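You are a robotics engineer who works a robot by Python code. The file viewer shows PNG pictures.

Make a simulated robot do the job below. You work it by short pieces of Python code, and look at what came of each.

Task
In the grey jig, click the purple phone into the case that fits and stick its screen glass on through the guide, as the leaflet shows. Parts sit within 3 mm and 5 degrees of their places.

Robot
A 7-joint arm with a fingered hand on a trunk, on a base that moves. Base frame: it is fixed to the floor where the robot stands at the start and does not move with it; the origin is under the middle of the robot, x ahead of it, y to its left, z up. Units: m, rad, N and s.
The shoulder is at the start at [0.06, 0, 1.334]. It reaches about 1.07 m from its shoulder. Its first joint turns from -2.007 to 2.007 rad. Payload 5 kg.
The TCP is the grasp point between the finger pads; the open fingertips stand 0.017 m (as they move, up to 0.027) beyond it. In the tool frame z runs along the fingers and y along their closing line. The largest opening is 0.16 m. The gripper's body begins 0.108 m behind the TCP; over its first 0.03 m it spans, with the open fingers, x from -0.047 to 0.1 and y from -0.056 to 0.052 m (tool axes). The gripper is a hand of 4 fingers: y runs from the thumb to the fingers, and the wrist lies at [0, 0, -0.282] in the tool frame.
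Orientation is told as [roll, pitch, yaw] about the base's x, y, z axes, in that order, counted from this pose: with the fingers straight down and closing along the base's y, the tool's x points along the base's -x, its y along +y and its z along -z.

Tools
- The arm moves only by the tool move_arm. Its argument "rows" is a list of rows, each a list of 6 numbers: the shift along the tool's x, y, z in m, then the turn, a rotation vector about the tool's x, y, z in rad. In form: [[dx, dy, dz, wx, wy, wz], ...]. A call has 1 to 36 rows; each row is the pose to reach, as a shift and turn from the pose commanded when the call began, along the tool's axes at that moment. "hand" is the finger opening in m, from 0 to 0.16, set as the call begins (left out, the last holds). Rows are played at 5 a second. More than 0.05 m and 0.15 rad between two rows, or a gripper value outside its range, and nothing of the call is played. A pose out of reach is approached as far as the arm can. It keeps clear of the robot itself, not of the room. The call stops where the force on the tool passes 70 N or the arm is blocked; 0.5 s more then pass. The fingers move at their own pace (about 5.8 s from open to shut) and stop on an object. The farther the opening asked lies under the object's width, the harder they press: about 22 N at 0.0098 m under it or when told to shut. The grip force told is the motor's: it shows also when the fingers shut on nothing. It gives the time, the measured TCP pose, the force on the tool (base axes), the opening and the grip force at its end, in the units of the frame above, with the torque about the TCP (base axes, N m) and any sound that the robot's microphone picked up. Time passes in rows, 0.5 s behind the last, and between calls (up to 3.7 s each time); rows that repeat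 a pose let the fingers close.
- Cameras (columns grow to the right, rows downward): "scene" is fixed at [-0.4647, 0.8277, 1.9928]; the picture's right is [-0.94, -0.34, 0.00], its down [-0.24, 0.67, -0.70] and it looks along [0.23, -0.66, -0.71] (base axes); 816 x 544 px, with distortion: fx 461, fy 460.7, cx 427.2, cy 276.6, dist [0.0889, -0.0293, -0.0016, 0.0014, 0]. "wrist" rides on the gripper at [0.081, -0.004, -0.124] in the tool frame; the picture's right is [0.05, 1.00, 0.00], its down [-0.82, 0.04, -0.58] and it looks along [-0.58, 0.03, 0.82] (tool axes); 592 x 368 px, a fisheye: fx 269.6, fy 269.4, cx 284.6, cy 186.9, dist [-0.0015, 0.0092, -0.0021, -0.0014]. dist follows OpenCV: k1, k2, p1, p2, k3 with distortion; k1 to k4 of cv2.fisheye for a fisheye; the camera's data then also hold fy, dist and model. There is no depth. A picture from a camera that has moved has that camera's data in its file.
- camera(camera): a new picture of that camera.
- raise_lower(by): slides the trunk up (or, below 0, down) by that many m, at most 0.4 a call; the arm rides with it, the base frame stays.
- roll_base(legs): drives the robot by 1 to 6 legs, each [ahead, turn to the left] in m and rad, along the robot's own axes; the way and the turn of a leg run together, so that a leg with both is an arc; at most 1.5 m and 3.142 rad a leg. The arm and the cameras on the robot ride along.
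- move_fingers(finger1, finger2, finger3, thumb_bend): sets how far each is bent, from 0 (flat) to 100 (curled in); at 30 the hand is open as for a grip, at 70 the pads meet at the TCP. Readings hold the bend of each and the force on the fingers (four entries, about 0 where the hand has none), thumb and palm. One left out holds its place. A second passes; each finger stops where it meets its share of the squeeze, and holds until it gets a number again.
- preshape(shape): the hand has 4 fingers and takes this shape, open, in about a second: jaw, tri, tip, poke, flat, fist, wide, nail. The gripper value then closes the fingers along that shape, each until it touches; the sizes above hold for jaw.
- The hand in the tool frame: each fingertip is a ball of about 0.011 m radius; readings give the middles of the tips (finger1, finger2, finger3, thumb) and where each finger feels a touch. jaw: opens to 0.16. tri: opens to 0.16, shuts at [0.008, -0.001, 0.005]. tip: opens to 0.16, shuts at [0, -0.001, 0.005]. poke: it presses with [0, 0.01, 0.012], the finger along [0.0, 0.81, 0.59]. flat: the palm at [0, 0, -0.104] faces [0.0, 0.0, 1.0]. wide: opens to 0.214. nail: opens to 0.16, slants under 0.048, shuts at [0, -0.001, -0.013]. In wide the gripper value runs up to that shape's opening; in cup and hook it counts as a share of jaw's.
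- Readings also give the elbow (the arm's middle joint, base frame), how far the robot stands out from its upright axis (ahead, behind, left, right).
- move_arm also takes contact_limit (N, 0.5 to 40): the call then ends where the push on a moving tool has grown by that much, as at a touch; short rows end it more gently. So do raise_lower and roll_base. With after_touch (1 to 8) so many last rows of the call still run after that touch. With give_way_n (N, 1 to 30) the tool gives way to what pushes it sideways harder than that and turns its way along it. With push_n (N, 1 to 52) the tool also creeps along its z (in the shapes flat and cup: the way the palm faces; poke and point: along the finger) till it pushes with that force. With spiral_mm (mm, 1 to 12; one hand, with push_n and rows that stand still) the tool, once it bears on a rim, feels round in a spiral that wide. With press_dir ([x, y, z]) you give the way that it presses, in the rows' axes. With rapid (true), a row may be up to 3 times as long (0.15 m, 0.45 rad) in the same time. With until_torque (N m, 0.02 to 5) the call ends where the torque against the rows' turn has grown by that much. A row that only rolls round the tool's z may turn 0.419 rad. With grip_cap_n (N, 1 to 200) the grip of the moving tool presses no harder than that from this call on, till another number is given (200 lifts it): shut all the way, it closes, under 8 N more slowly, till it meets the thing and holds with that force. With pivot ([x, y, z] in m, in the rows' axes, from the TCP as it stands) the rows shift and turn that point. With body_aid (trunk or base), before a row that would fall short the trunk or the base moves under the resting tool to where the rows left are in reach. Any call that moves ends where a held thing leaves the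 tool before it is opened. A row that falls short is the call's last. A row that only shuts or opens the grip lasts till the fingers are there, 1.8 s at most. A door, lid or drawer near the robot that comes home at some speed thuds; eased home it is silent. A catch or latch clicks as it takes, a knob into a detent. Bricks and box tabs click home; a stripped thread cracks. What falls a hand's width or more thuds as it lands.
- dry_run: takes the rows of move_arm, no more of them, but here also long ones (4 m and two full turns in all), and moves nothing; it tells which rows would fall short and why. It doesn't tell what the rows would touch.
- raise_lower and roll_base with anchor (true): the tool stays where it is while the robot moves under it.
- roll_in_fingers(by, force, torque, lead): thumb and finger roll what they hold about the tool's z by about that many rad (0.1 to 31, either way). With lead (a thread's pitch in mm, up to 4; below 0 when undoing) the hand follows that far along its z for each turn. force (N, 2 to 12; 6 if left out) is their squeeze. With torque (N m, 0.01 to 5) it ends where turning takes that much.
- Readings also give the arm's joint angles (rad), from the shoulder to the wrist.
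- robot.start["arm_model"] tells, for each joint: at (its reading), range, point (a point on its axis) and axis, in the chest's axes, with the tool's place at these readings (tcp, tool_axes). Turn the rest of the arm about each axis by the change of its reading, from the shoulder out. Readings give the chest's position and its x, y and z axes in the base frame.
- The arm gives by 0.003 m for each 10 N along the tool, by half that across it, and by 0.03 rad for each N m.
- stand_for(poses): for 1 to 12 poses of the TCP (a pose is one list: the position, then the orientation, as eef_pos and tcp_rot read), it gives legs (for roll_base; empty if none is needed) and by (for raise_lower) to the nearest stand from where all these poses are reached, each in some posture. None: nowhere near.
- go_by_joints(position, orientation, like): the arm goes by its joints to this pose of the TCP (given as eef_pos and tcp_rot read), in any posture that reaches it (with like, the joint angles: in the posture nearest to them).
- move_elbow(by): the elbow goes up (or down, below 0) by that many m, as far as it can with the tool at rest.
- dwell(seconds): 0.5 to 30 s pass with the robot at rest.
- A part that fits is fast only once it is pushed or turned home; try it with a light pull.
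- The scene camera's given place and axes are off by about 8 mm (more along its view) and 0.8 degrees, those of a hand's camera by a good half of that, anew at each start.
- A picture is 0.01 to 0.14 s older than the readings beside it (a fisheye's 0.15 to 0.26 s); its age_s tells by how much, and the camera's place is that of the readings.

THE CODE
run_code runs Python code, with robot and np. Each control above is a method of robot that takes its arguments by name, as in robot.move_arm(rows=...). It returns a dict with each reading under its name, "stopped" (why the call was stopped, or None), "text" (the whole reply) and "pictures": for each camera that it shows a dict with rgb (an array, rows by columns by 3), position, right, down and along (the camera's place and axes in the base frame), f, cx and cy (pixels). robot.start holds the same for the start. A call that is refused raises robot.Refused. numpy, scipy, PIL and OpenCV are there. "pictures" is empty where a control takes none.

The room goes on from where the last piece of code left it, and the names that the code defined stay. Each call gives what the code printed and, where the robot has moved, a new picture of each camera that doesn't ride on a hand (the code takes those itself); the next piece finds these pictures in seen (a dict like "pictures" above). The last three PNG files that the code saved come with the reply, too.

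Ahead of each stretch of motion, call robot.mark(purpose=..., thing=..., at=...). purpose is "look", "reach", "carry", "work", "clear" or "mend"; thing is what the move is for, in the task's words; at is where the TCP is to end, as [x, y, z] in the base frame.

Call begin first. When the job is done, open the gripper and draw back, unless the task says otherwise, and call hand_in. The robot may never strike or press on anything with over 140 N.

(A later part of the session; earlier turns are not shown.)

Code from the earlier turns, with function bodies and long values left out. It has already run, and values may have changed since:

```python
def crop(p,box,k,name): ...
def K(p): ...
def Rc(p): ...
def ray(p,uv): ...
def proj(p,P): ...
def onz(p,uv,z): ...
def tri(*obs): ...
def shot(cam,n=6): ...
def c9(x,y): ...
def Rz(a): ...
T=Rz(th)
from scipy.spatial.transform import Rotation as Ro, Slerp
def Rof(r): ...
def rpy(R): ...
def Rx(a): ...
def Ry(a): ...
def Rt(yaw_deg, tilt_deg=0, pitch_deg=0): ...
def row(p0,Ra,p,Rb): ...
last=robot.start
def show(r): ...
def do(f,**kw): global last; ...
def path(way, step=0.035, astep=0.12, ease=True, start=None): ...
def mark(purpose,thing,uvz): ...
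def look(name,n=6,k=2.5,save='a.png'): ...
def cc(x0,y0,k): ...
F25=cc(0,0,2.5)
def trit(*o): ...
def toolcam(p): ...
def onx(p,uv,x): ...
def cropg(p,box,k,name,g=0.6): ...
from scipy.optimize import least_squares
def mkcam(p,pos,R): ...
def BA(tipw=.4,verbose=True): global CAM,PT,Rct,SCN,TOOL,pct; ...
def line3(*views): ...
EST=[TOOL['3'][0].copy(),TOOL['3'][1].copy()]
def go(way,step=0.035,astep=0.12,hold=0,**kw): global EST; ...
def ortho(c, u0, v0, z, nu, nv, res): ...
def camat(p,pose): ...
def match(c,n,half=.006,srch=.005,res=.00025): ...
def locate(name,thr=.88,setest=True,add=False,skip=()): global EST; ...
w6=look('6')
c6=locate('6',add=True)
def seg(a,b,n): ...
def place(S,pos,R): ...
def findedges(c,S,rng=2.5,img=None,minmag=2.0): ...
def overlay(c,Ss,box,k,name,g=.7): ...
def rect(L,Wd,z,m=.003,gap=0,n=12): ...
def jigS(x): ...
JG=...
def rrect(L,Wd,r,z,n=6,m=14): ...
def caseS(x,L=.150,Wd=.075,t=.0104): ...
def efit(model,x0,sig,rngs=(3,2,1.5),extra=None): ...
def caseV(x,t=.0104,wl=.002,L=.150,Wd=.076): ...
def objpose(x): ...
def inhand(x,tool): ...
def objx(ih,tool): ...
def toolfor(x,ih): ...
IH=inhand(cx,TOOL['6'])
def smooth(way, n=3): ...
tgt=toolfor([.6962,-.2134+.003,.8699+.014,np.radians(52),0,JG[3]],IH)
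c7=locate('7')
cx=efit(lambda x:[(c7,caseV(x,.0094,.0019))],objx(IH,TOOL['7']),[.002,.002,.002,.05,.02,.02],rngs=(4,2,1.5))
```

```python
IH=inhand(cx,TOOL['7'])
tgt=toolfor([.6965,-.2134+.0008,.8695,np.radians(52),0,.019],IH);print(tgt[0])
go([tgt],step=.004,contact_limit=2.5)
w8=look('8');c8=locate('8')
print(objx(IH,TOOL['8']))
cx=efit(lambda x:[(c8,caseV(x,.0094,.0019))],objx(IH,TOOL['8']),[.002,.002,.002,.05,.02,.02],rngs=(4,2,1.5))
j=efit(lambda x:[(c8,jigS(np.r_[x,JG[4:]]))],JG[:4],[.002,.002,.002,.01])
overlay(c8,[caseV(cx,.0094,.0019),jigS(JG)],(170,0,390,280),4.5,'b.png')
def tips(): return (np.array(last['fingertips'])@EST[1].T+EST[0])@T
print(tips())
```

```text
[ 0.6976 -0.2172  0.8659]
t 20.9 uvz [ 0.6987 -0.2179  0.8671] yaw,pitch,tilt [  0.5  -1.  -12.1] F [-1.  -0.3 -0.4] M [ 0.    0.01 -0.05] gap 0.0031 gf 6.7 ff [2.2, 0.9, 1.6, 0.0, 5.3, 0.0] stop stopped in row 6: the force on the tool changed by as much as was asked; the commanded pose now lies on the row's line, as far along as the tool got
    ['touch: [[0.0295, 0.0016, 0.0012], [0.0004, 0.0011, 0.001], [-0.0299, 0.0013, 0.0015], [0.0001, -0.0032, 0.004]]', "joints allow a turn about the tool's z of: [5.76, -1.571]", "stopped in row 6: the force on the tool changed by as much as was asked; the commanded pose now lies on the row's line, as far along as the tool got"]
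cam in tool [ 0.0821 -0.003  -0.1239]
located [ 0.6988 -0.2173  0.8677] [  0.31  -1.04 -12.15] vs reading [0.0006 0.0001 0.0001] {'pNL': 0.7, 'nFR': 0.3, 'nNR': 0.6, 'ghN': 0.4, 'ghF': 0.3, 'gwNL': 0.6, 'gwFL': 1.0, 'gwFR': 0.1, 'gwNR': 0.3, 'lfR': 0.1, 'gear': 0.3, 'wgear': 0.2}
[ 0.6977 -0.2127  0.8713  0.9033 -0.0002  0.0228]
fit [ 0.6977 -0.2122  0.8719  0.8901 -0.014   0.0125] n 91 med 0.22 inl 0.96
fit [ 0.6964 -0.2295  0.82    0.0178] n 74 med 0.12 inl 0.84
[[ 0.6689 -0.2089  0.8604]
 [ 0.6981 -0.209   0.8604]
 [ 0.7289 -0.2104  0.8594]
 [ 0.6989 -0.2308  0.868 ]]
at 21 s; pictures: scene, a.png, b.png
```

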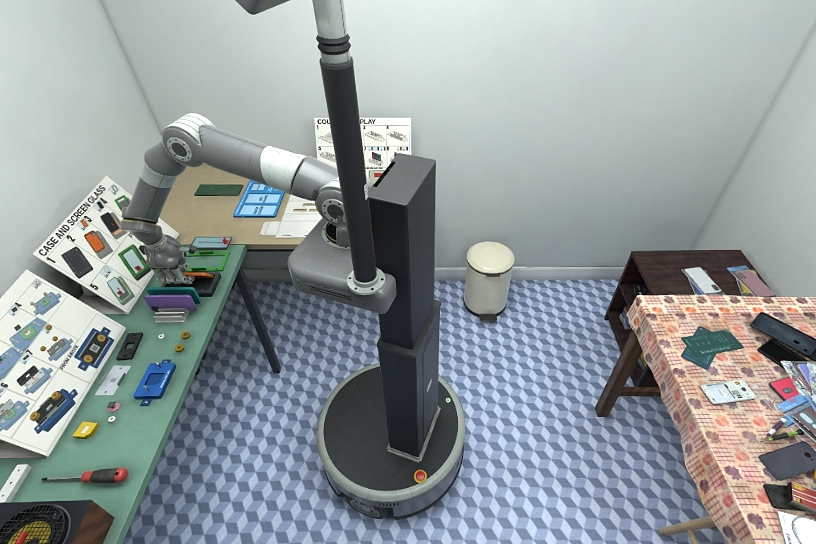

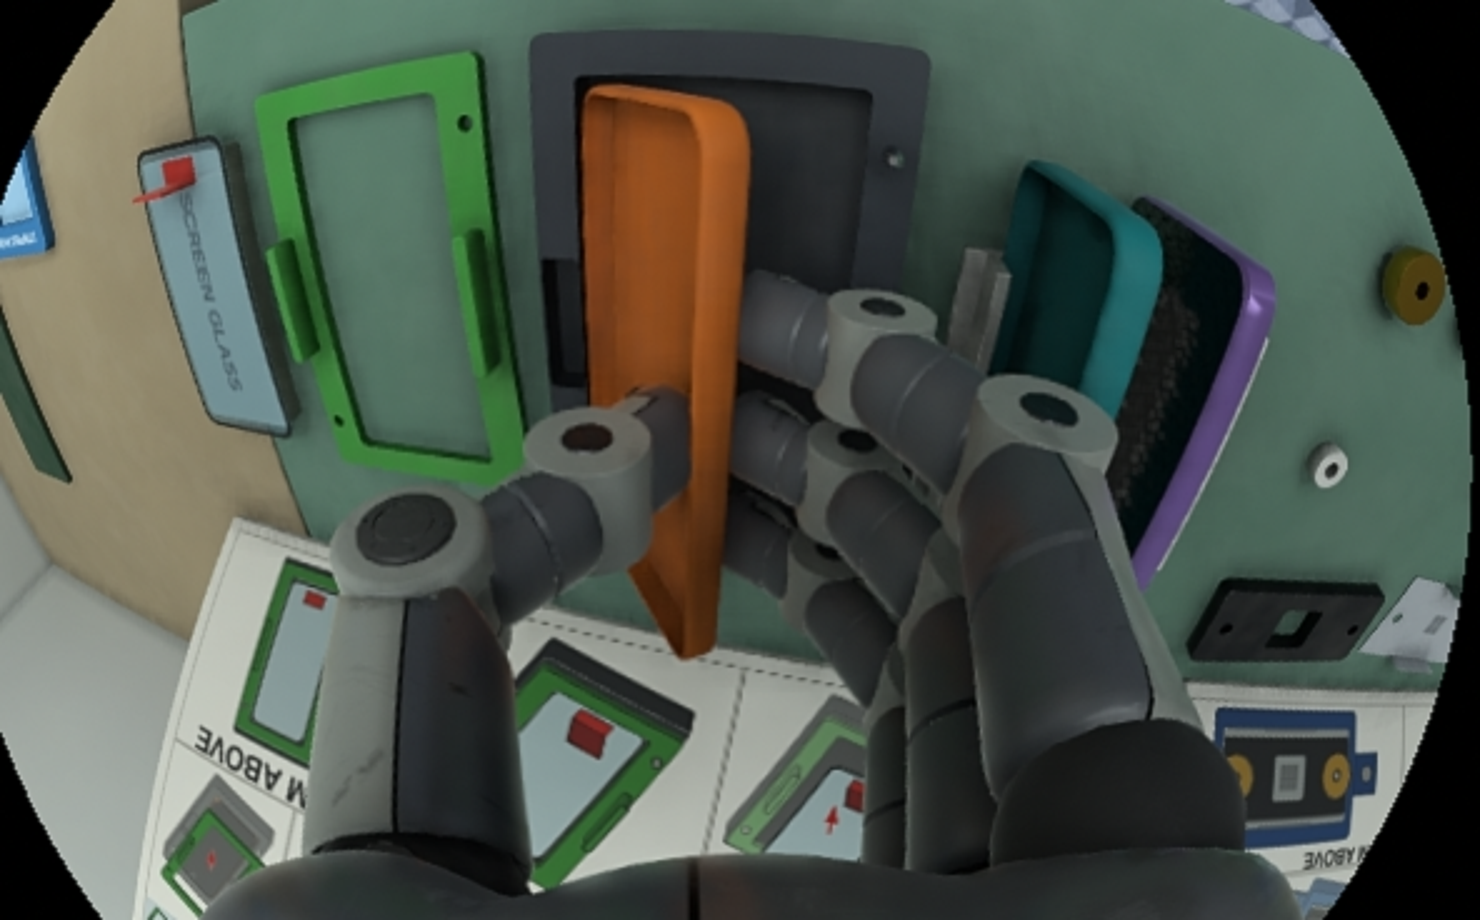

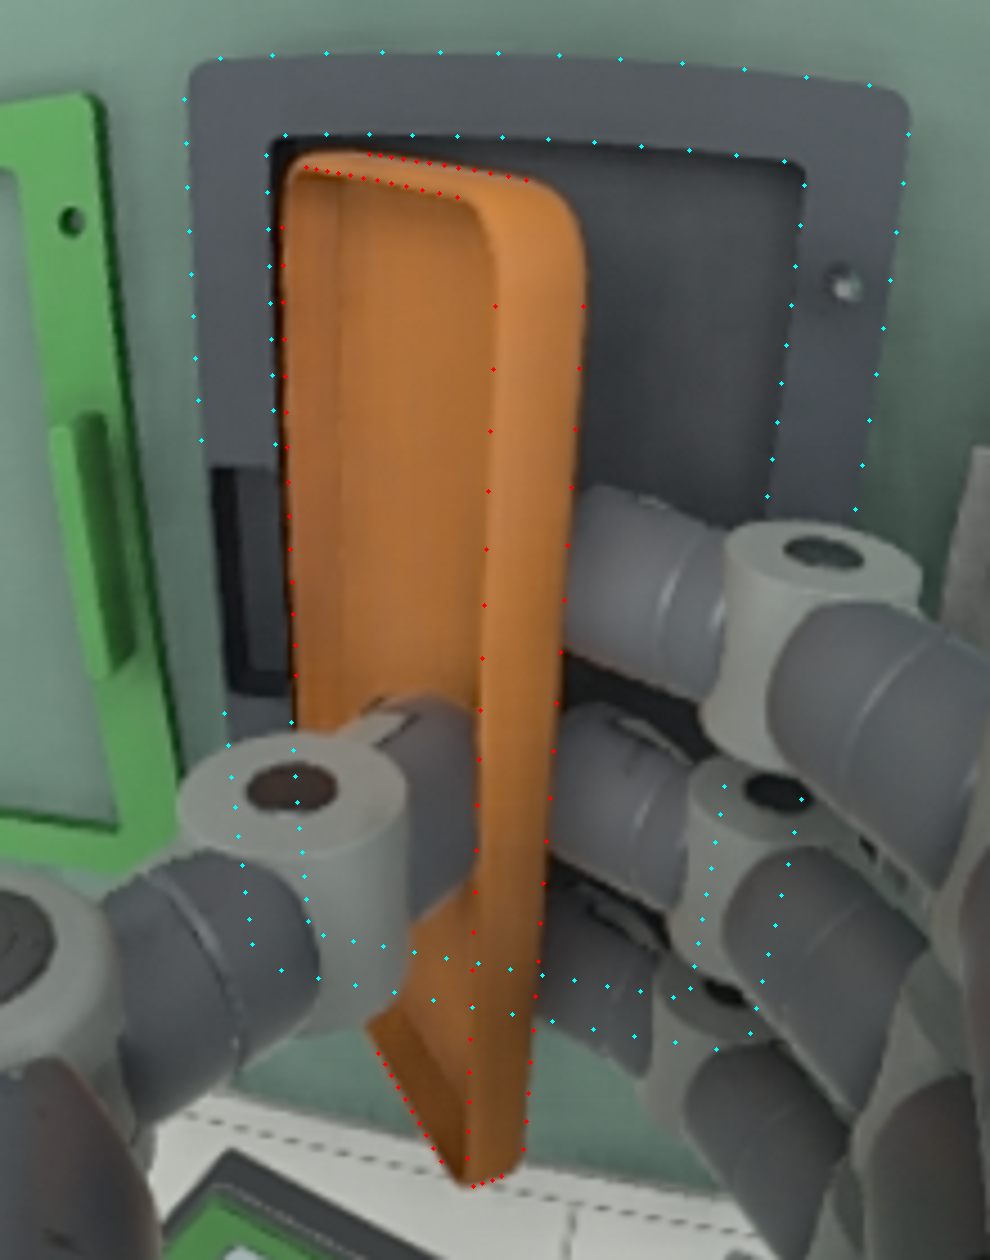

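```python
IH=inhand(cx,TOOL['8'])
p=EST[0]@T
Rn=Rt(.7,-12,-.7)
go([(p+[-.0017,-.0003,-.0005],Rn),(p+[-.0018,-.0006,-.003],Rn)],step=.0015,contact_limit=3)
w9=look('9',save=None);c9=locate('9')
print(objx(IH,TOOL['9']))
cx=efit(lambda x:[(c9,caseV(x,.0094,.0019))],objx(IH,TOOL['9']),[.002,.002,.002,.05,.02,.02],rngs=(4,2,1.5))
j=efit(lambda x:[(c9,jigS(np.r_[x,JG[4:]]))],JG[:4],[.002,.002,.002,.01])
overlay(c9,[caseV(cx,.0094,.0019),jigS(JG)],(170,0,390,280),4.5,'b.png')
def injig(x,pts):
    p,R=objpose(x); return ((np.array(pts)@R.T+p)@T-JG[:3])@Rz(JG[3])
print(injig(cx,[[-.075,-.076,0],[.075,-.076,0],[-.075,0,0],[.075,0,0]]))
print(tips())
```

```text
t 22.0 uvz [ 0.6956 -0.217   0.8647] yaw,pitch,tilt [  0.4  -0.6 -12.3] F [-0.5  1.9  2.7] M [-0.08 -0.04 -0.03] gap 0.002 gf 7.4 ff [3.4, 1.2, 2.0, 0.0, 7.5, 0.0] stop None
    ['touch: [[0.0303, 0.0026, 0.0011], [0.0003, 0.0025, 0.0018], [-0.0299, 0.001, 0.002], [0.0002, -0.0028, 0.0081]]', "joints allow a turn about the tool's z of: [5.76, -1.571]"]
cam in tool [ 0.0817 -0.0034 -0.123 ]
located [ 0.6968 -0.2173  0.8656] [  0.48  -0.63 -12.23] vs reading [ 0.0015 -0.0007  0.0009] {'pNL': 0.8, 'nFR': 0.1, 'nNR': 0.6, 'ghN': 0.3, 'ghF': 0.3, 'gwNL': 0.6, 'gwFR': 0.0, 'gwNR': 0.2, 'lfR': 0.1, 'gear': 0.3, 'wgear': 0.2}
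[ 0.6957 -0.2122  0.8698  0.8887 -0.0064  0.0138]
fit [ 0.6956 -0.2119  0.8702  0.8801 -0.0284  0.0234] n 92 med 0.25 inl 0.88
fit [ 0.6964 -0.2294  0.82    0.0175] n 78 med 0.15 inl 0.9
[[-0.0736 -0.031  -0.0108]
 [ 0.0763 -0.03   -0.0065]
 [-0.0756  0.0174  0.0478]
 [ 0.0744  0.0184  0.052 ]]
[[ 0.6667 -0.2088  0.8576]
 [ 0.6959 -0.209   0.8583]
 [ 0.7266 -0.2093  0.858 ]
 [ 0.6969 -0.2308  0.8659]]
at 22 s; pictures: scene, b.png
```

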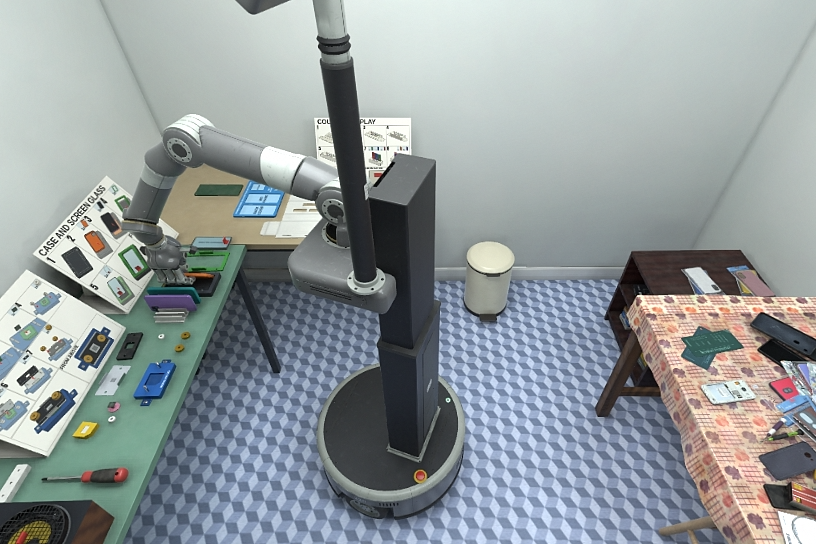

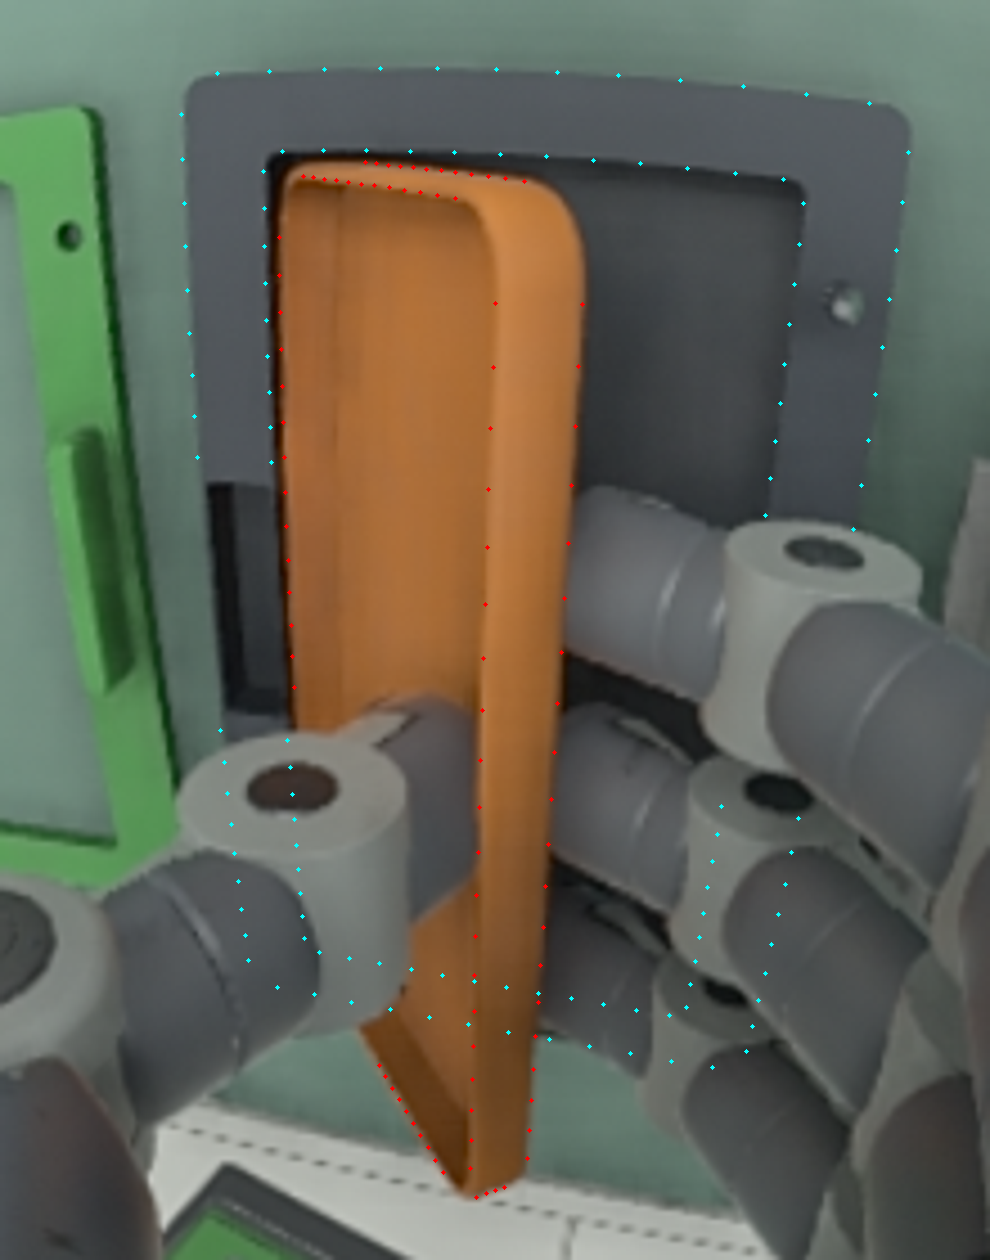

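```python
IH=inhand(cx,TOOL['9'])
th_=np.radians(50.5)
t1=toolfor([.6958,-.2112,.8712,th_,0.0,.017],IH);t2=toolfor([.6958,-.2116,.8688,th_,0.0,.017],IH);print(t1[0],t2[0])
mark('mend','the orange case',t2[0])
go([t1,t2],step=.0015,astep=.02,contact_limit=4)
def chk(n):
    global cx
    look(n,save=None);c=locate(n)
    print(objx(IH,TOOL[n]))
    cx=efit(lambda x:[(c,caseV(x,.0094,.0019))],objx(IH,TOOL[n]),[.002,.002,.002,.05,.02,.02],rngs=(4,2,1.5))
    j=efit(lambda x:[(c,jigS(np.r_[x,JG[4:]]))],JG[:4],[.002,.002,.002,.01])
    overlay(c,[caseV(cx,.0094,.0019),jigS(JG)],(170,0,390,280),4.5,'b.png')
    print(injig(cx,[[-.075,-.076,0],[.075,-.076,0],[-.075,0,0],[.075,0,0]]));print(tips())
chk('10')
```

```text
[ 0.6968 -0.2166  0.8666] [ 0.6968 -0.217   0.8642]
t 23.3 uvz [ 0.6952 -0.2166  0.8645] yaw,pitch,tilt [  0.7   0.5 -11.9] F [-1.1  0.8  3. ] M [-0.09 -0.06 -0.04] gap 0.0014 gf 6.9 ff [3.9, 1.3, 2.0, 0.0, 8.5, 0.0] stop None
    ['touch: [[0.0307, 0.0029, 0.0017], [-0.0001, 0.0021, 0.0017], [-0.0299, 0.0002, 0.0009], [-0.0005, -0.0035, 0.0083]]', "joints allow a turn about the tool's z of: [5.76, -1.396]"]
cam in tool [ 0.0811 -0.0045 -0.1233]
located [ 0.6964 -0.2172  0.8653] [  0.64   0.65 -11.95] vs reading [ 0.0012 -0.0004  0.0005] {'pNL': 0.6, 'nFR': 0.4, 'nNR': 0.6, 'ghN': 0.5, 'ghF': 0.2, 'gwNL': 0.5, 'gwFR': 0.4, 'gwNR': 0.2, 'lfR': 0.1, 'gear': 0.4, 'wgear': 0.2}
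[ 0.6953 -0.2118  0.8699  0.8854 -0.006   0.0213]
fit [ 0.6951 -0.2115  0.8696  0.8695 -0.0302  0.024 ] n 90 med 0.2 inl 0.94
fit [ 0.6964 -0.2295  0.8202  0.0181] n 66 med 0.14 inl 0.92
[[-0.0739 -0.0313 -0.011 ]
 [ 0.076  -0.0302 -0.0065]
 [-0.076   0.0177  0.047 ]
 [ 0.0739  0.0188  0.0515]]
[[ 0.6662 -0.2086  0.858 ]
 [ 0.6954 -0.2089  0.858 ]
 [ 0.7261 -0.2093  0.857 ]
 [ 0.6965 -0.2307  0.8655]]
at 23 s; pictures: scene, b.png
```

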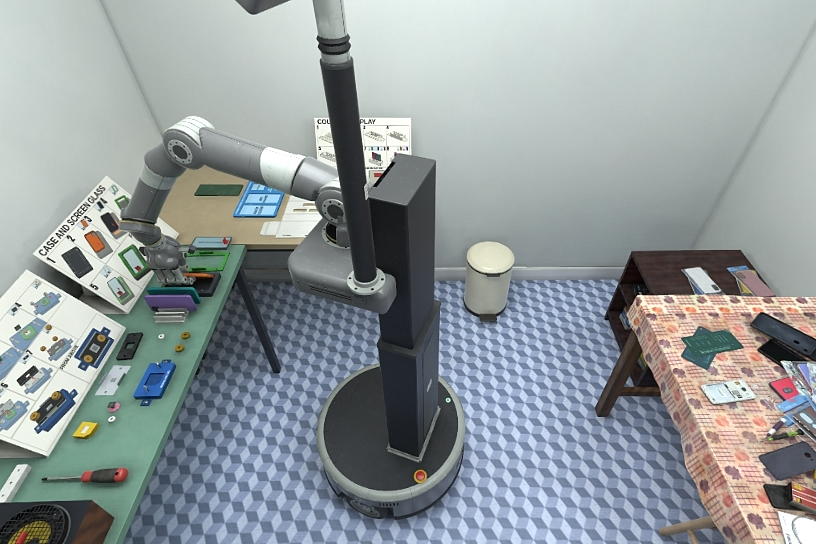

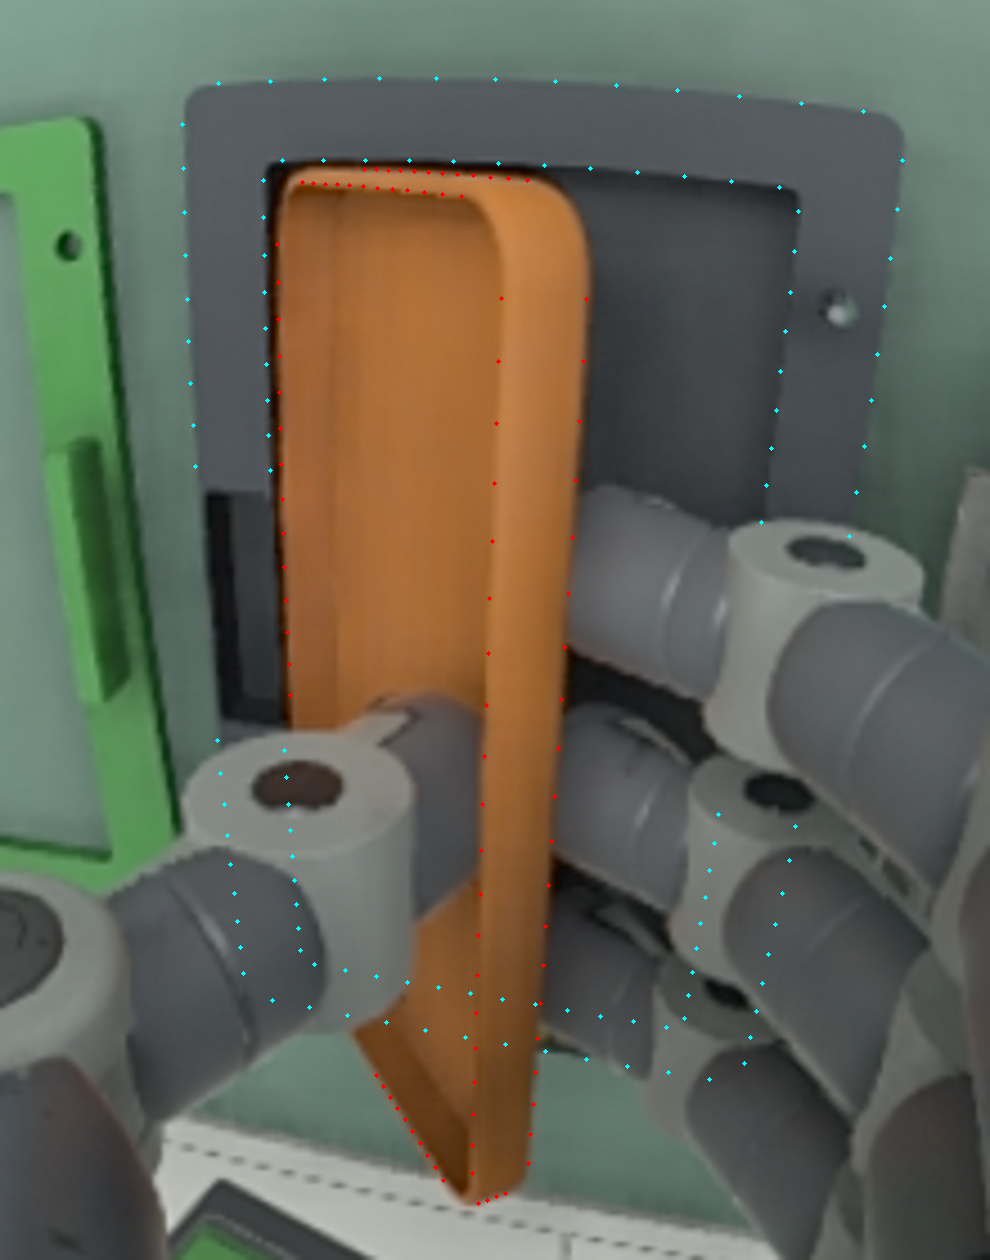

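```python
IH=inhand(cx,TOOL['10'])
p=EST[0]@T
mark('mend','the orange case',p+[-.0003,.0015,.005])
go([(p+[-.0003,.0015,.005],Rt(.7,-12,1.2))],step=.0025,astep=.02)
chk('11')
```

```text
t 24.3 uvz [ 0.6957 -0.2151  0.8683] yaw,pitch,tilt [  0.9   1.5 -12.1] F [0.8 0.6 0. ] M [ 0.03 -0.   -0.02] gap 0.0014 gf 7.3 ff [2.4, 0.7, 2.1, 0.0, 5.4, 0.1] stop None
    ['touch: [[0.0304, 0.0005, 0.0023], [0.0, 0.0008, 0.003], [-0.0294, 0.0011, 0.0019], [0.0, -0.0037, 0.0025]]', "joints allow a turn about the tool's z of: [5.76, -1.396]"]
cam in tool [ 0.0804 -0.0045 -0.1224]
located [ 0.6969 -0.2158  0.8676] [  0.7    1.29 -12.13] vs reading [ 0.0009 -0.0004 -0.0006] {'pNL': 0.7, 'pNR': 0.2, 'nFR': 0.2, 'nNR': 0.6, 'ghN': 0.3, 'ghF': 0.3, 'gwNL': 0.4, 'gwFR': 0.1, 'gwNR': 0.4, 'lfR': 0.1, 'gear': 0.2, 'wgear': 0.1}
[ 0.6957 -0.2102  0.8718  0.8667 -0.0191  0.0229]
fit [ 0.6956 -0.2106  0.8718  0.9081 -0.0222  0.018 ] n 91 med 0.24 inl 0.9
fit [ 0.6965 -0.2293  0.8203  0.0181] n 67 med 0.17 inl 0.94
[[-0.0742 -0.0277 -0.01  ]
 [ 0.0758 -0.0275 -0.0067]
 [-0.0756  0.0191  0.0499]
 [ 0.0744  0.0193  0.0532]]
[[ 0.6667 -0.2085  0.8611]
 [ 0.6959 -0.2076  0.8603]
 [ 0.7266 -0.208   0.859 ]
 [ 0.6967 -0.2287  0.8664]]
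at 24 s; pictures: scene, b.png
```

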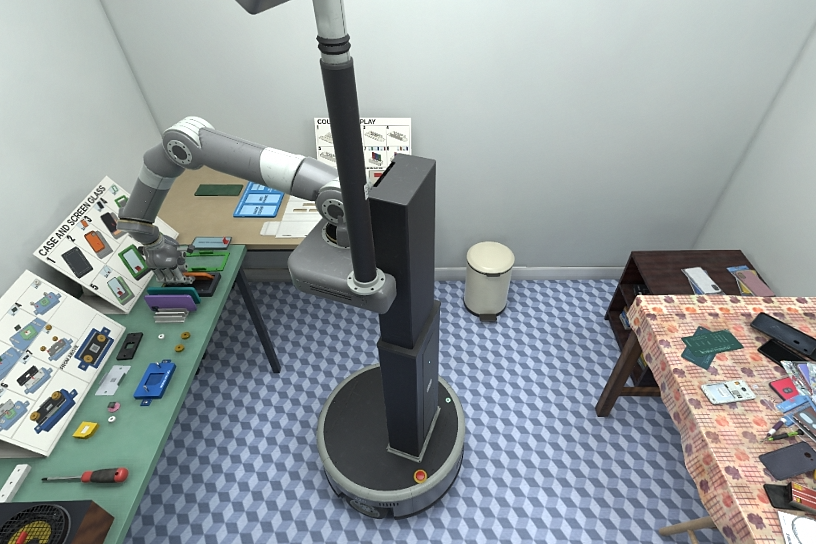

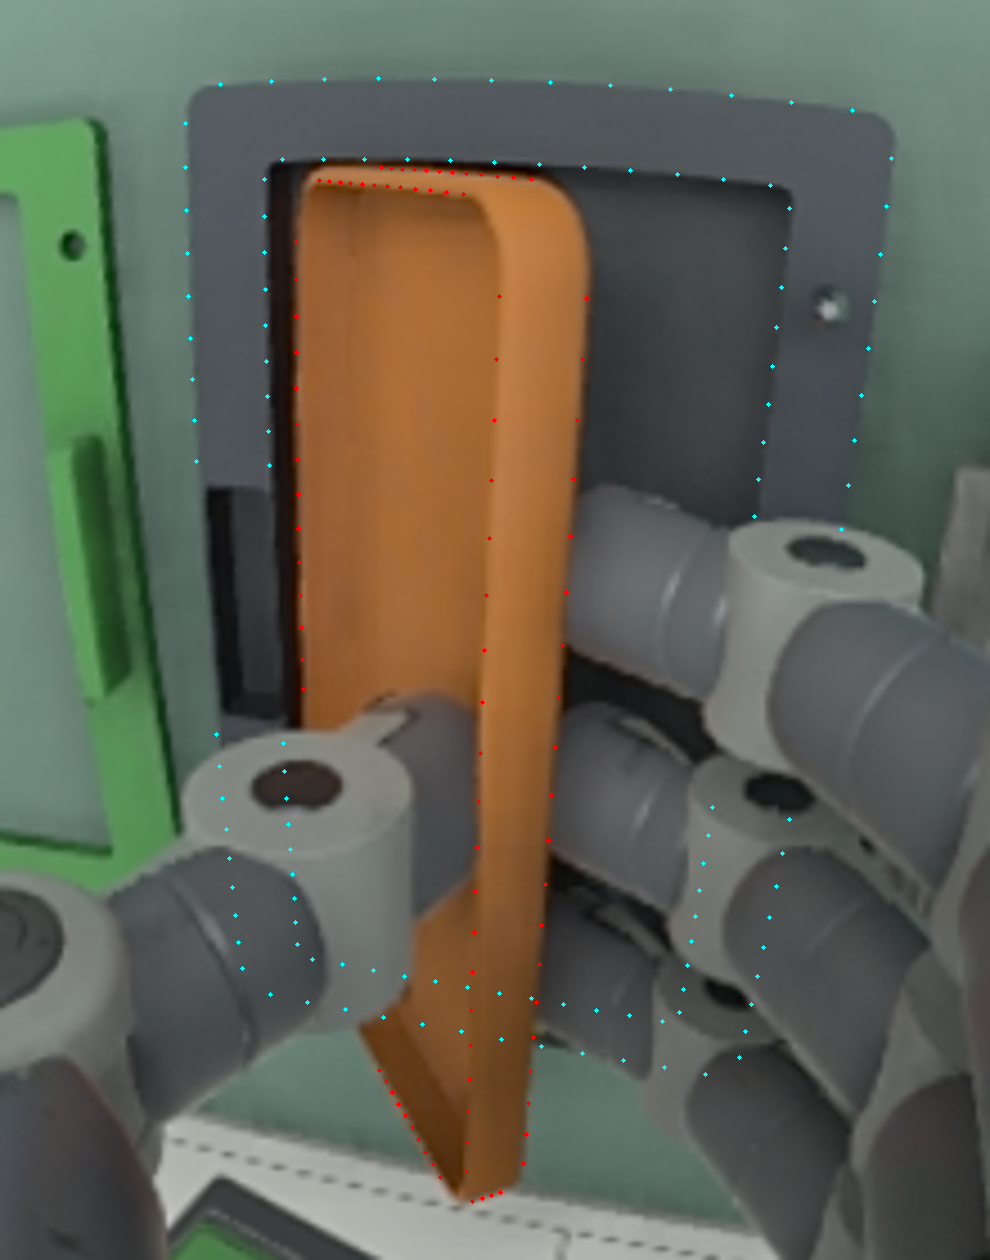

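```python
IH=inhand(cx,TOOL['11'])
th_=np.radians(52)
t1=toolfor([.6955,-.2110,.8722,th_,0.0,.017],IH);t2=toolfor([.6955,-.2122,.8695,th_,0.0,.017],IH);print(t1[0],t2[0])
mark('mend','the orange case',t2[0])
go([t1,t2],step=.0015,astep=.012,contact_limit=4)
chk('12')
```

```text
[ 0.6967 -0.2162  0.8679] [ 0.6967 -0.2174  0.8652]
t 25.4 uvz [ 0.695  -0.2176  0.8663] yaw,pitch,tilt [  1.1   2.4 -12.1] F [ 0.4 -0.1  1.4] M [-0.05 -0.11  0.02] gap 0.0008 gf 7.2 ff [2.6, 1.2, 1.2, 0.0, 5.6, 0.0] stop None
    ['touch: [[0.0298, 0.0014, 0.0022], [0.0001, 0.002, 0.0018], [-0.0298, 0.001, 0.0023], [0.0002, -0.004, 0.0059]]', "joints allow a turn about the tool's z of: [5.76, -1.396]"]
cam in tool [ 0.0803 -0.0025 -0.1221]
located [ 0.6962 -0.2166  0.8671] [  1.03   2.49 -12.07] vs reading [0.0009 0.0003 0.0014] {'pNL': 0.6, 'nFR': 0.3, 'nNR': 0.5, 'ghN': 0.3, 'ghF': 0.3, 'gwNL': 0.4, 'gwFR': 0.0, 'gwNR': 0.4, 'lfR': 0.1, 'gear': 0.3, 'wgear': 0.1}
[ 0.695  -0.2113  0.8715  0.9098 -0.0005  0.0191]
fit [ 0.6949 -0.2117  0.8721  0.9462  0.0127  0.05  ] n 90 med 0.23 inl 0.88
fit [ 0.6965 -0.2293  0.8198  0.0213] n 78 med 0.15 inl 0.85
[[-0.0756 -0.0288 -0.0089]
 [ 0.0743 -0.0238 -0.0108]
 [-0.0763  0.0156  0.0528]
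 [ 0.0736  0.0206  0.0509]]
[[ 0.6655 -0.2082  0.8626]
 [ 0.695  -0.2083  0.8599]
 [ 0.7256 -0.2087  0.857 ]
 [ 0.696  -0.2294  0.866 ]]
at 25 s; pictures: scene, b.png
```

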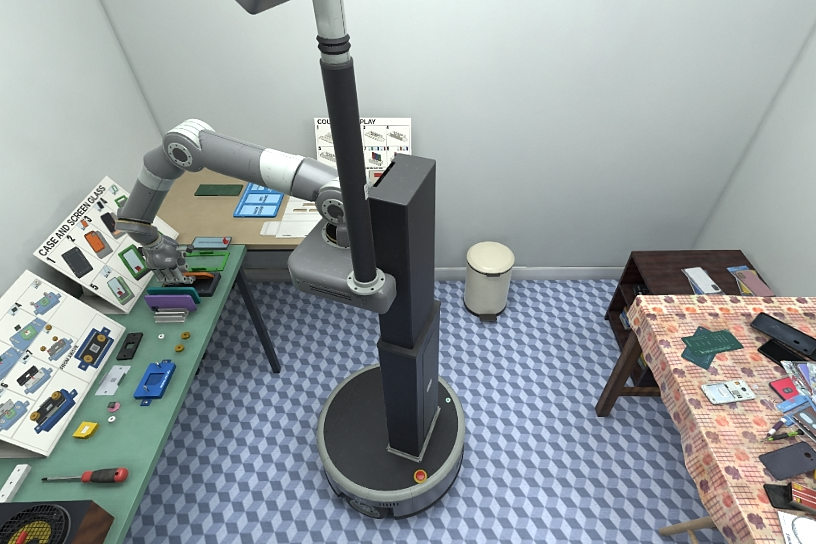

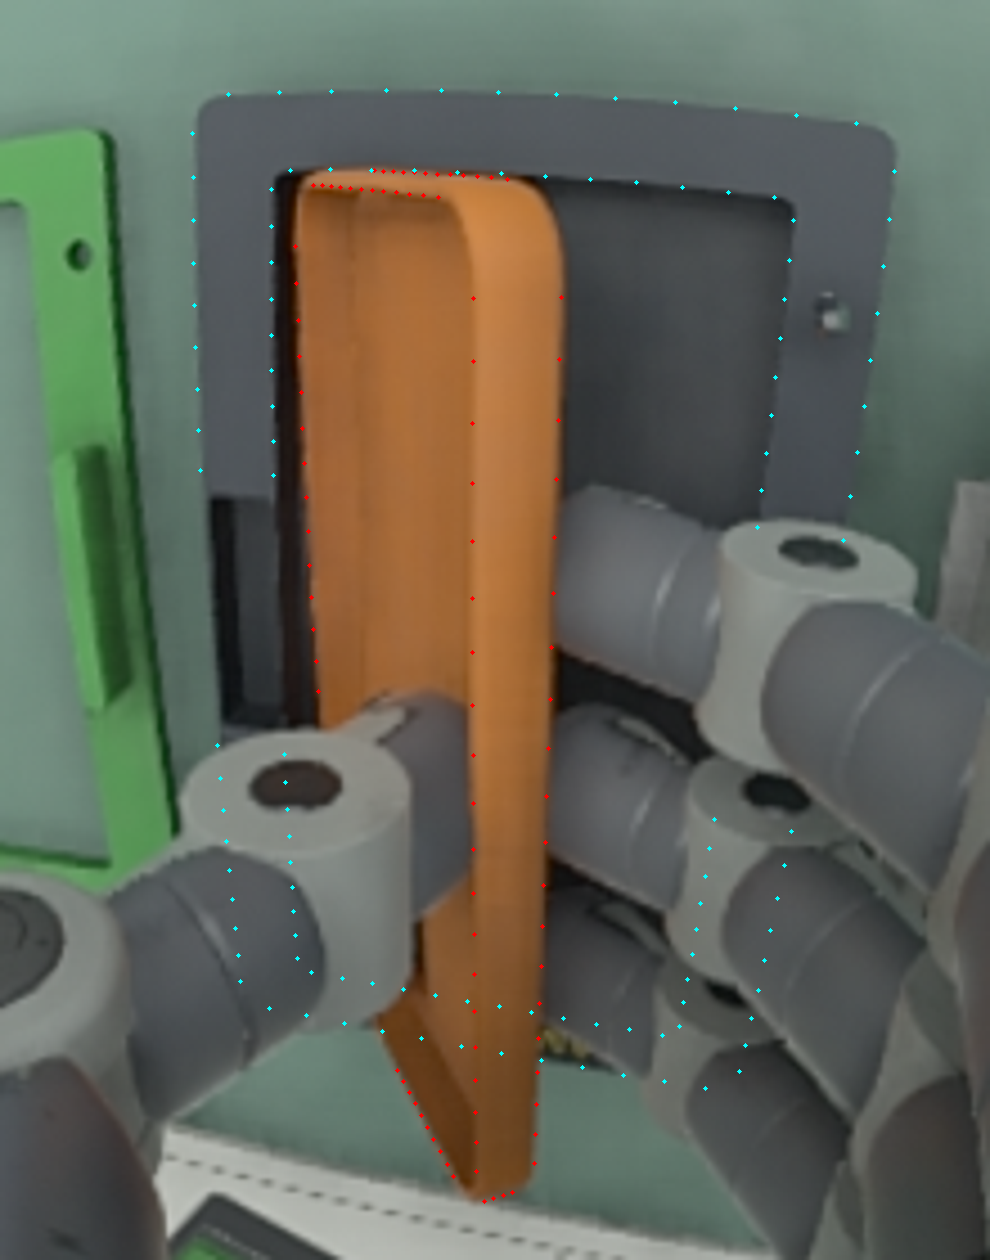

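```python
IH=inhand(cx,TOOL['12'])
p=EST[0]@T
mark('carry','the orange case',p+[.0008,-.0005,-.001])
go([(p+[.0009,-.0005,-.001],Rt(0.1,-13.5,1.4))],step=.0015,astep=.012,contact_limit=4)
chk('13')
```

```text
t 26.5 uvz [ 0.6959 -0.2176  0.8651] yaw,pitch,tilt [  0.1   1.6 -13.5] F [0.9 0.5 1.3] M [-0.   -0.03 -0.01] gap 0.0007 gf 7.7 ff [2.5, 1.2, 1.4, 0.1, 5.5, 0.0] stop None
    ['touch: [[0.0298, 0.0013, 0.0014], [-0.0006, 0.0011, 0.002], [-0.0302, 0.0008, 0.0027], [-0.0003, -0.0036, 0.005]]', "joints allow a turn about the tool's z of: [5.585, -1.396]"]
cam in tool [ 0.0809 -0.0037 -0.1223]
located [ 0.6968 -0.2176  0.8648] [ -0.04   1.97 -13.1 ] vs reading [ 0.001  -0.0001  0.0001] {'pNL': 0.5, 'nFR': 0.2, 'nNR': 0.3, 'ghN': 0.2, 'ghF': 0.3, 'gwNL': 0.4, 'gwFR': 0.1, 'gwNR': 0.2, 'lfR': 0.3, 'gear': 0.4, 'wgear': 0.1}
[ 0.6955 -0.2126  0.8697  0.9269  0.0006  0.0336]
fit [ 0.6953 -0.2126  0.8696  0.9142 -0.0016  0.0433] n 90 med 0.22 inl 0.88
fit [ 0.6965 -0.2294  0.8201  0.019 ] n 75 med 0.14 inl 0.83
[[-0.0745 -0.0312 -0.011 ]
 [ 0.0754 -0.0272 -0.0108]
 [-0.0759  0.0152  0.0492]
 [ 0.0741  0.0192  0.0494]]
[[ 0.6663 -0.2088  0.8598]
 [ 0.6958 -0.2095  0.8574]
 [ 0.7265 -0.2104  0.8549]
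 [ 0.6964 -0.2305  0.8639]]
at 27 s; pictures: scene, b.png
```

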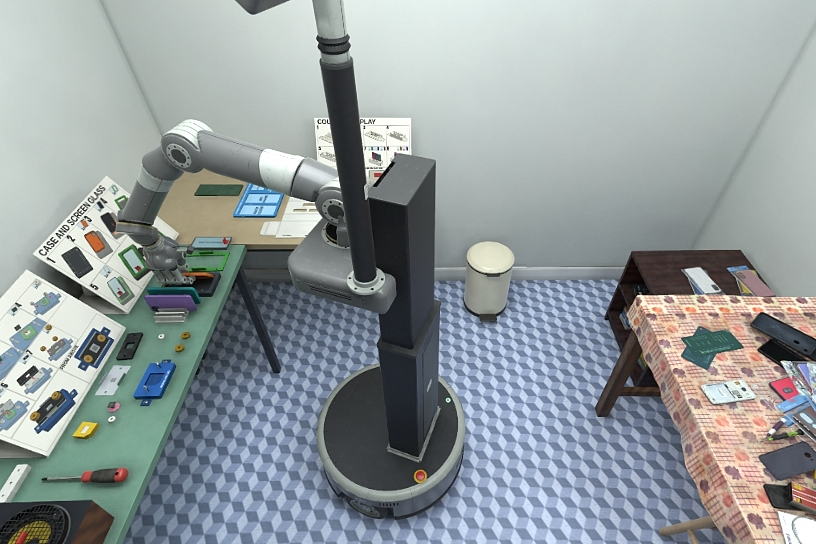

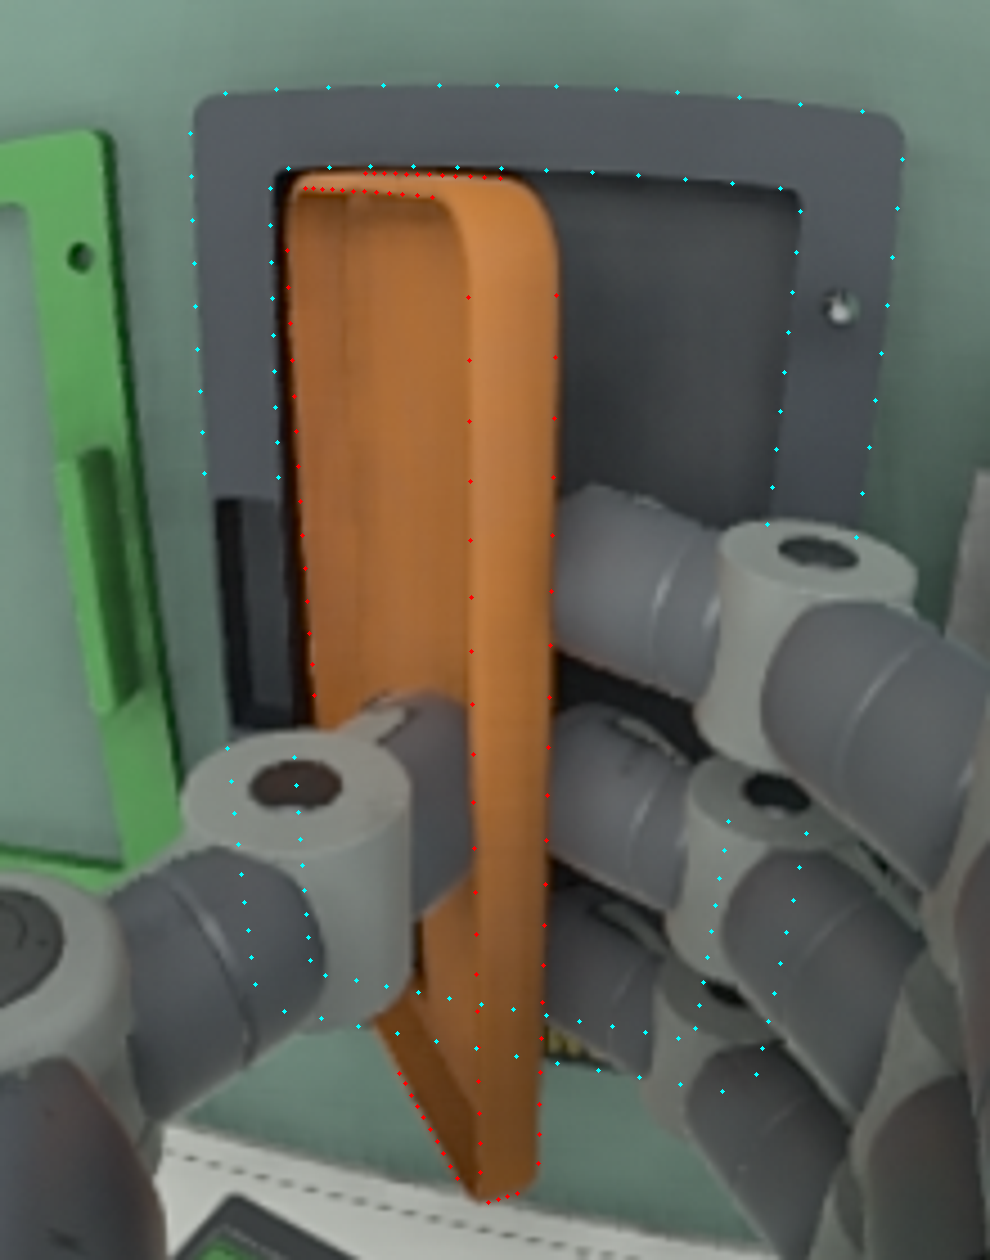

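```python
IH=inhand(cx,TOOL['13'])
p=EST[0]@T
go([(p+[.0010,-.0018,0.0002],Rz(np.radians(-1.9))@EST[1])],step=.0015,astep=.015,contact_limit=4)
chk('14')
```

```text
t 27.5 uvz [ 0.695  -0.22    0.8658] yaw,pitch,tilt [ -1.6   2.2 -13.5] F [0.1 0.3 0.3] M [-0.04  0.04  0.02] gap 0.0014 gf 7.2 ff [2.1, 1.2, 1.9, 0.0, 5.6, 0.0] stop None
    ['touch: [[0.03, 0.0008, 0.0018], [0.0005, 0.001, 0.0017], [-0.0302, 0.0024, 0.0034], [0.0, -0.0048, 0.0048]]', "joints allow a turn about the tool's z of: [5.585, -1.571]"]
cam in tool [ 0.0805 -0.0032 -0.123 ]
located [ 0.6972 -0.2191  0.8649] [ -1.31   2.06 -13.58] vs reading [ 0.0019  0.0004 -0.0009] {'pNL': 0.3, 'nFR': 0.6, 'nNR': 0.5, 'ghN': 0.3, 'ghF': 0.1, 'gwNL': 0.5, 'gwFR': 0.0, 'gwNR': 0.3, 'lfR': 0.2, 'wgear': 0.1}
[ 0.6958 -0.214   0.8696  0.9049 -0.0049  0.0215]
fit [ 0.6958 -0.2141  0.8696  0.9141 -0.0046  0.0231] n 92 med 0.22 inl 0.9
fit [ 0.6965 -0.2294  0.8201  0.0189] n 80 med 0.14 inl 0.82
[[-0.0749 -0.0312 -0.0113]
 [ 0.0751 -0.0303 -0.0106]
 [-0.0755  0.0152  0.0489]
 [ 0.0745  0.0161  0.0496]]
[[ 0.6669 -0.2097  0.8597]
 [ 0.6964 -0.211   0.8575]
 [ 0.727  -0.2117  0.8559]
 [ 0.6965 -0.2319  0.8642]]
at 28 s; pictures: scene, b.png
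```

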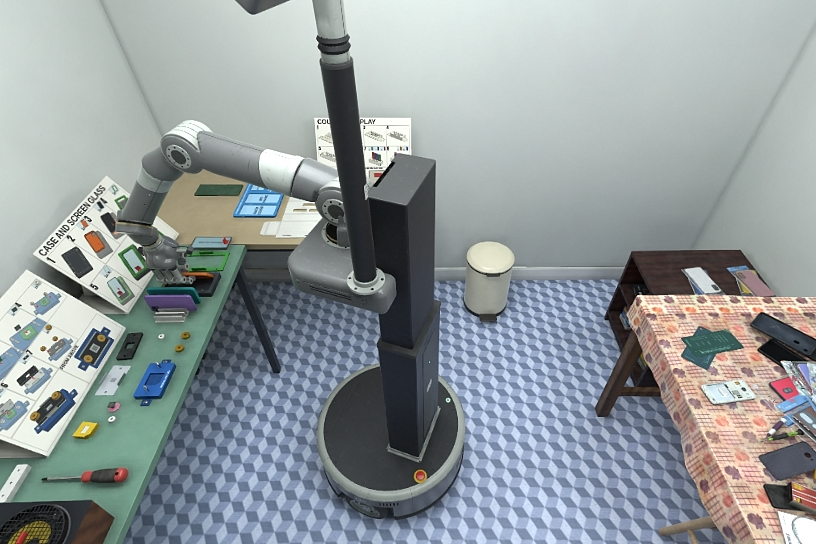

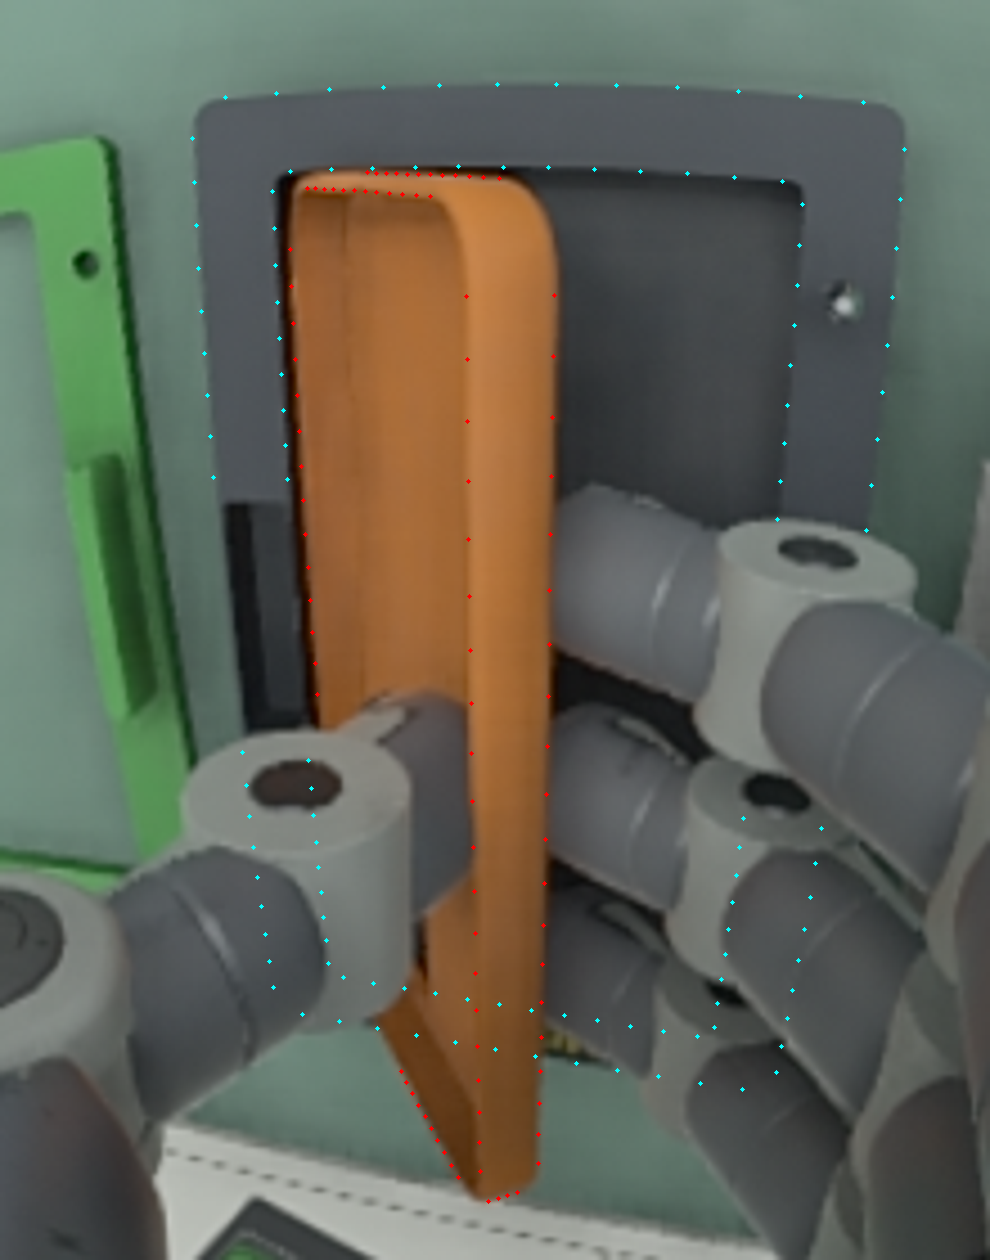

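```python
def ballpose(v,z,gap,R,u=.6962):
    return (np.array([u,v,z])-(R@[0,.0105+gap/2,.006])@T,R)
def play(poses,**kw):
    global EST
    rows=[row(EST[0],EST[1],T@np.array(p),R) for p,R in poses]
    r=do(robot.move_arm,rows=[[float(x) for x in r] for r in rows],**kw)
    if r['stopped'] is None: EST=[T@np.array(poses[-1][0]),poses[-1][1]]
    else: EST=[np.array(r['eef_pos']),Rof(r)]
    return r
pA,RA=ballpose(-.2005,.859,.04,Rt(1,-11,0)); p=EST[0]@T; print(p,pA)
sl=Slerp([0,1],Ro.from_matrix([EST[1],RA]))
mark('carry','the orange case',ballpose(-.180,.8305,.10,Rt(1,-4,0))[0])
play([(p+(pA-p)*t,sl(t**1.5).as_matrix()) for t in (.06,.19,.33,.47,.61,.75,.89,1)],hand=.04)
print(tips())
look('15');locate('15');print(tips())
```

```text
[ 0.6972 -0.2191  0.8649] [ 0.6967 -0.2293  0.8707]
t 29.5 uvz [ 0.6963 -0.2314  0.8706] yaw,pitch,tilt [  0.6   0.1 -10.5] F [0.6 0.4 0.6] M [-0.04  0.    0.01] gap 0.0401 gf 0.2 ff [0.0, 0.1, 0.1, 0.1, 0.0, 0.0] stop None
    ["joints allow a turn about the tool's z of: [5.76, -1.396]"]
[[ 0.6667 -0.2026  0.8581]
 [ 0.696  -0.2001  0.8592]
 [ 0.7268 -0.1991  0.8585]
 [ 0.6968 -0.2628  0.873 ]]
cam in tool [ 0.0816 -0.0019 -0.1233]
located [ 0.6977 -0.2304  0.8699] [  0.06   0.08 -11.02] vs reading [ 0.0016 -0.     -0.0008] {'pNL': 0.5, 'nNR': 0.3, 'ghF': 0.1, 'gwNL': 0.2, 'gwFR': 0.1, 'gwNR': 0.4, 'lfR': 0.3, 'gear': 0.2, 'wgear': 0.3}
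[[ 0.6681 -0.2032  0.8572]
 [ 0.6974 -0.2011  0.8584]
 [ 0.7282 -0.2007  0.8578]
 [ 0.6972 -0.2639  0.8723]]
at 30 s; pictures: scene, a.png
```

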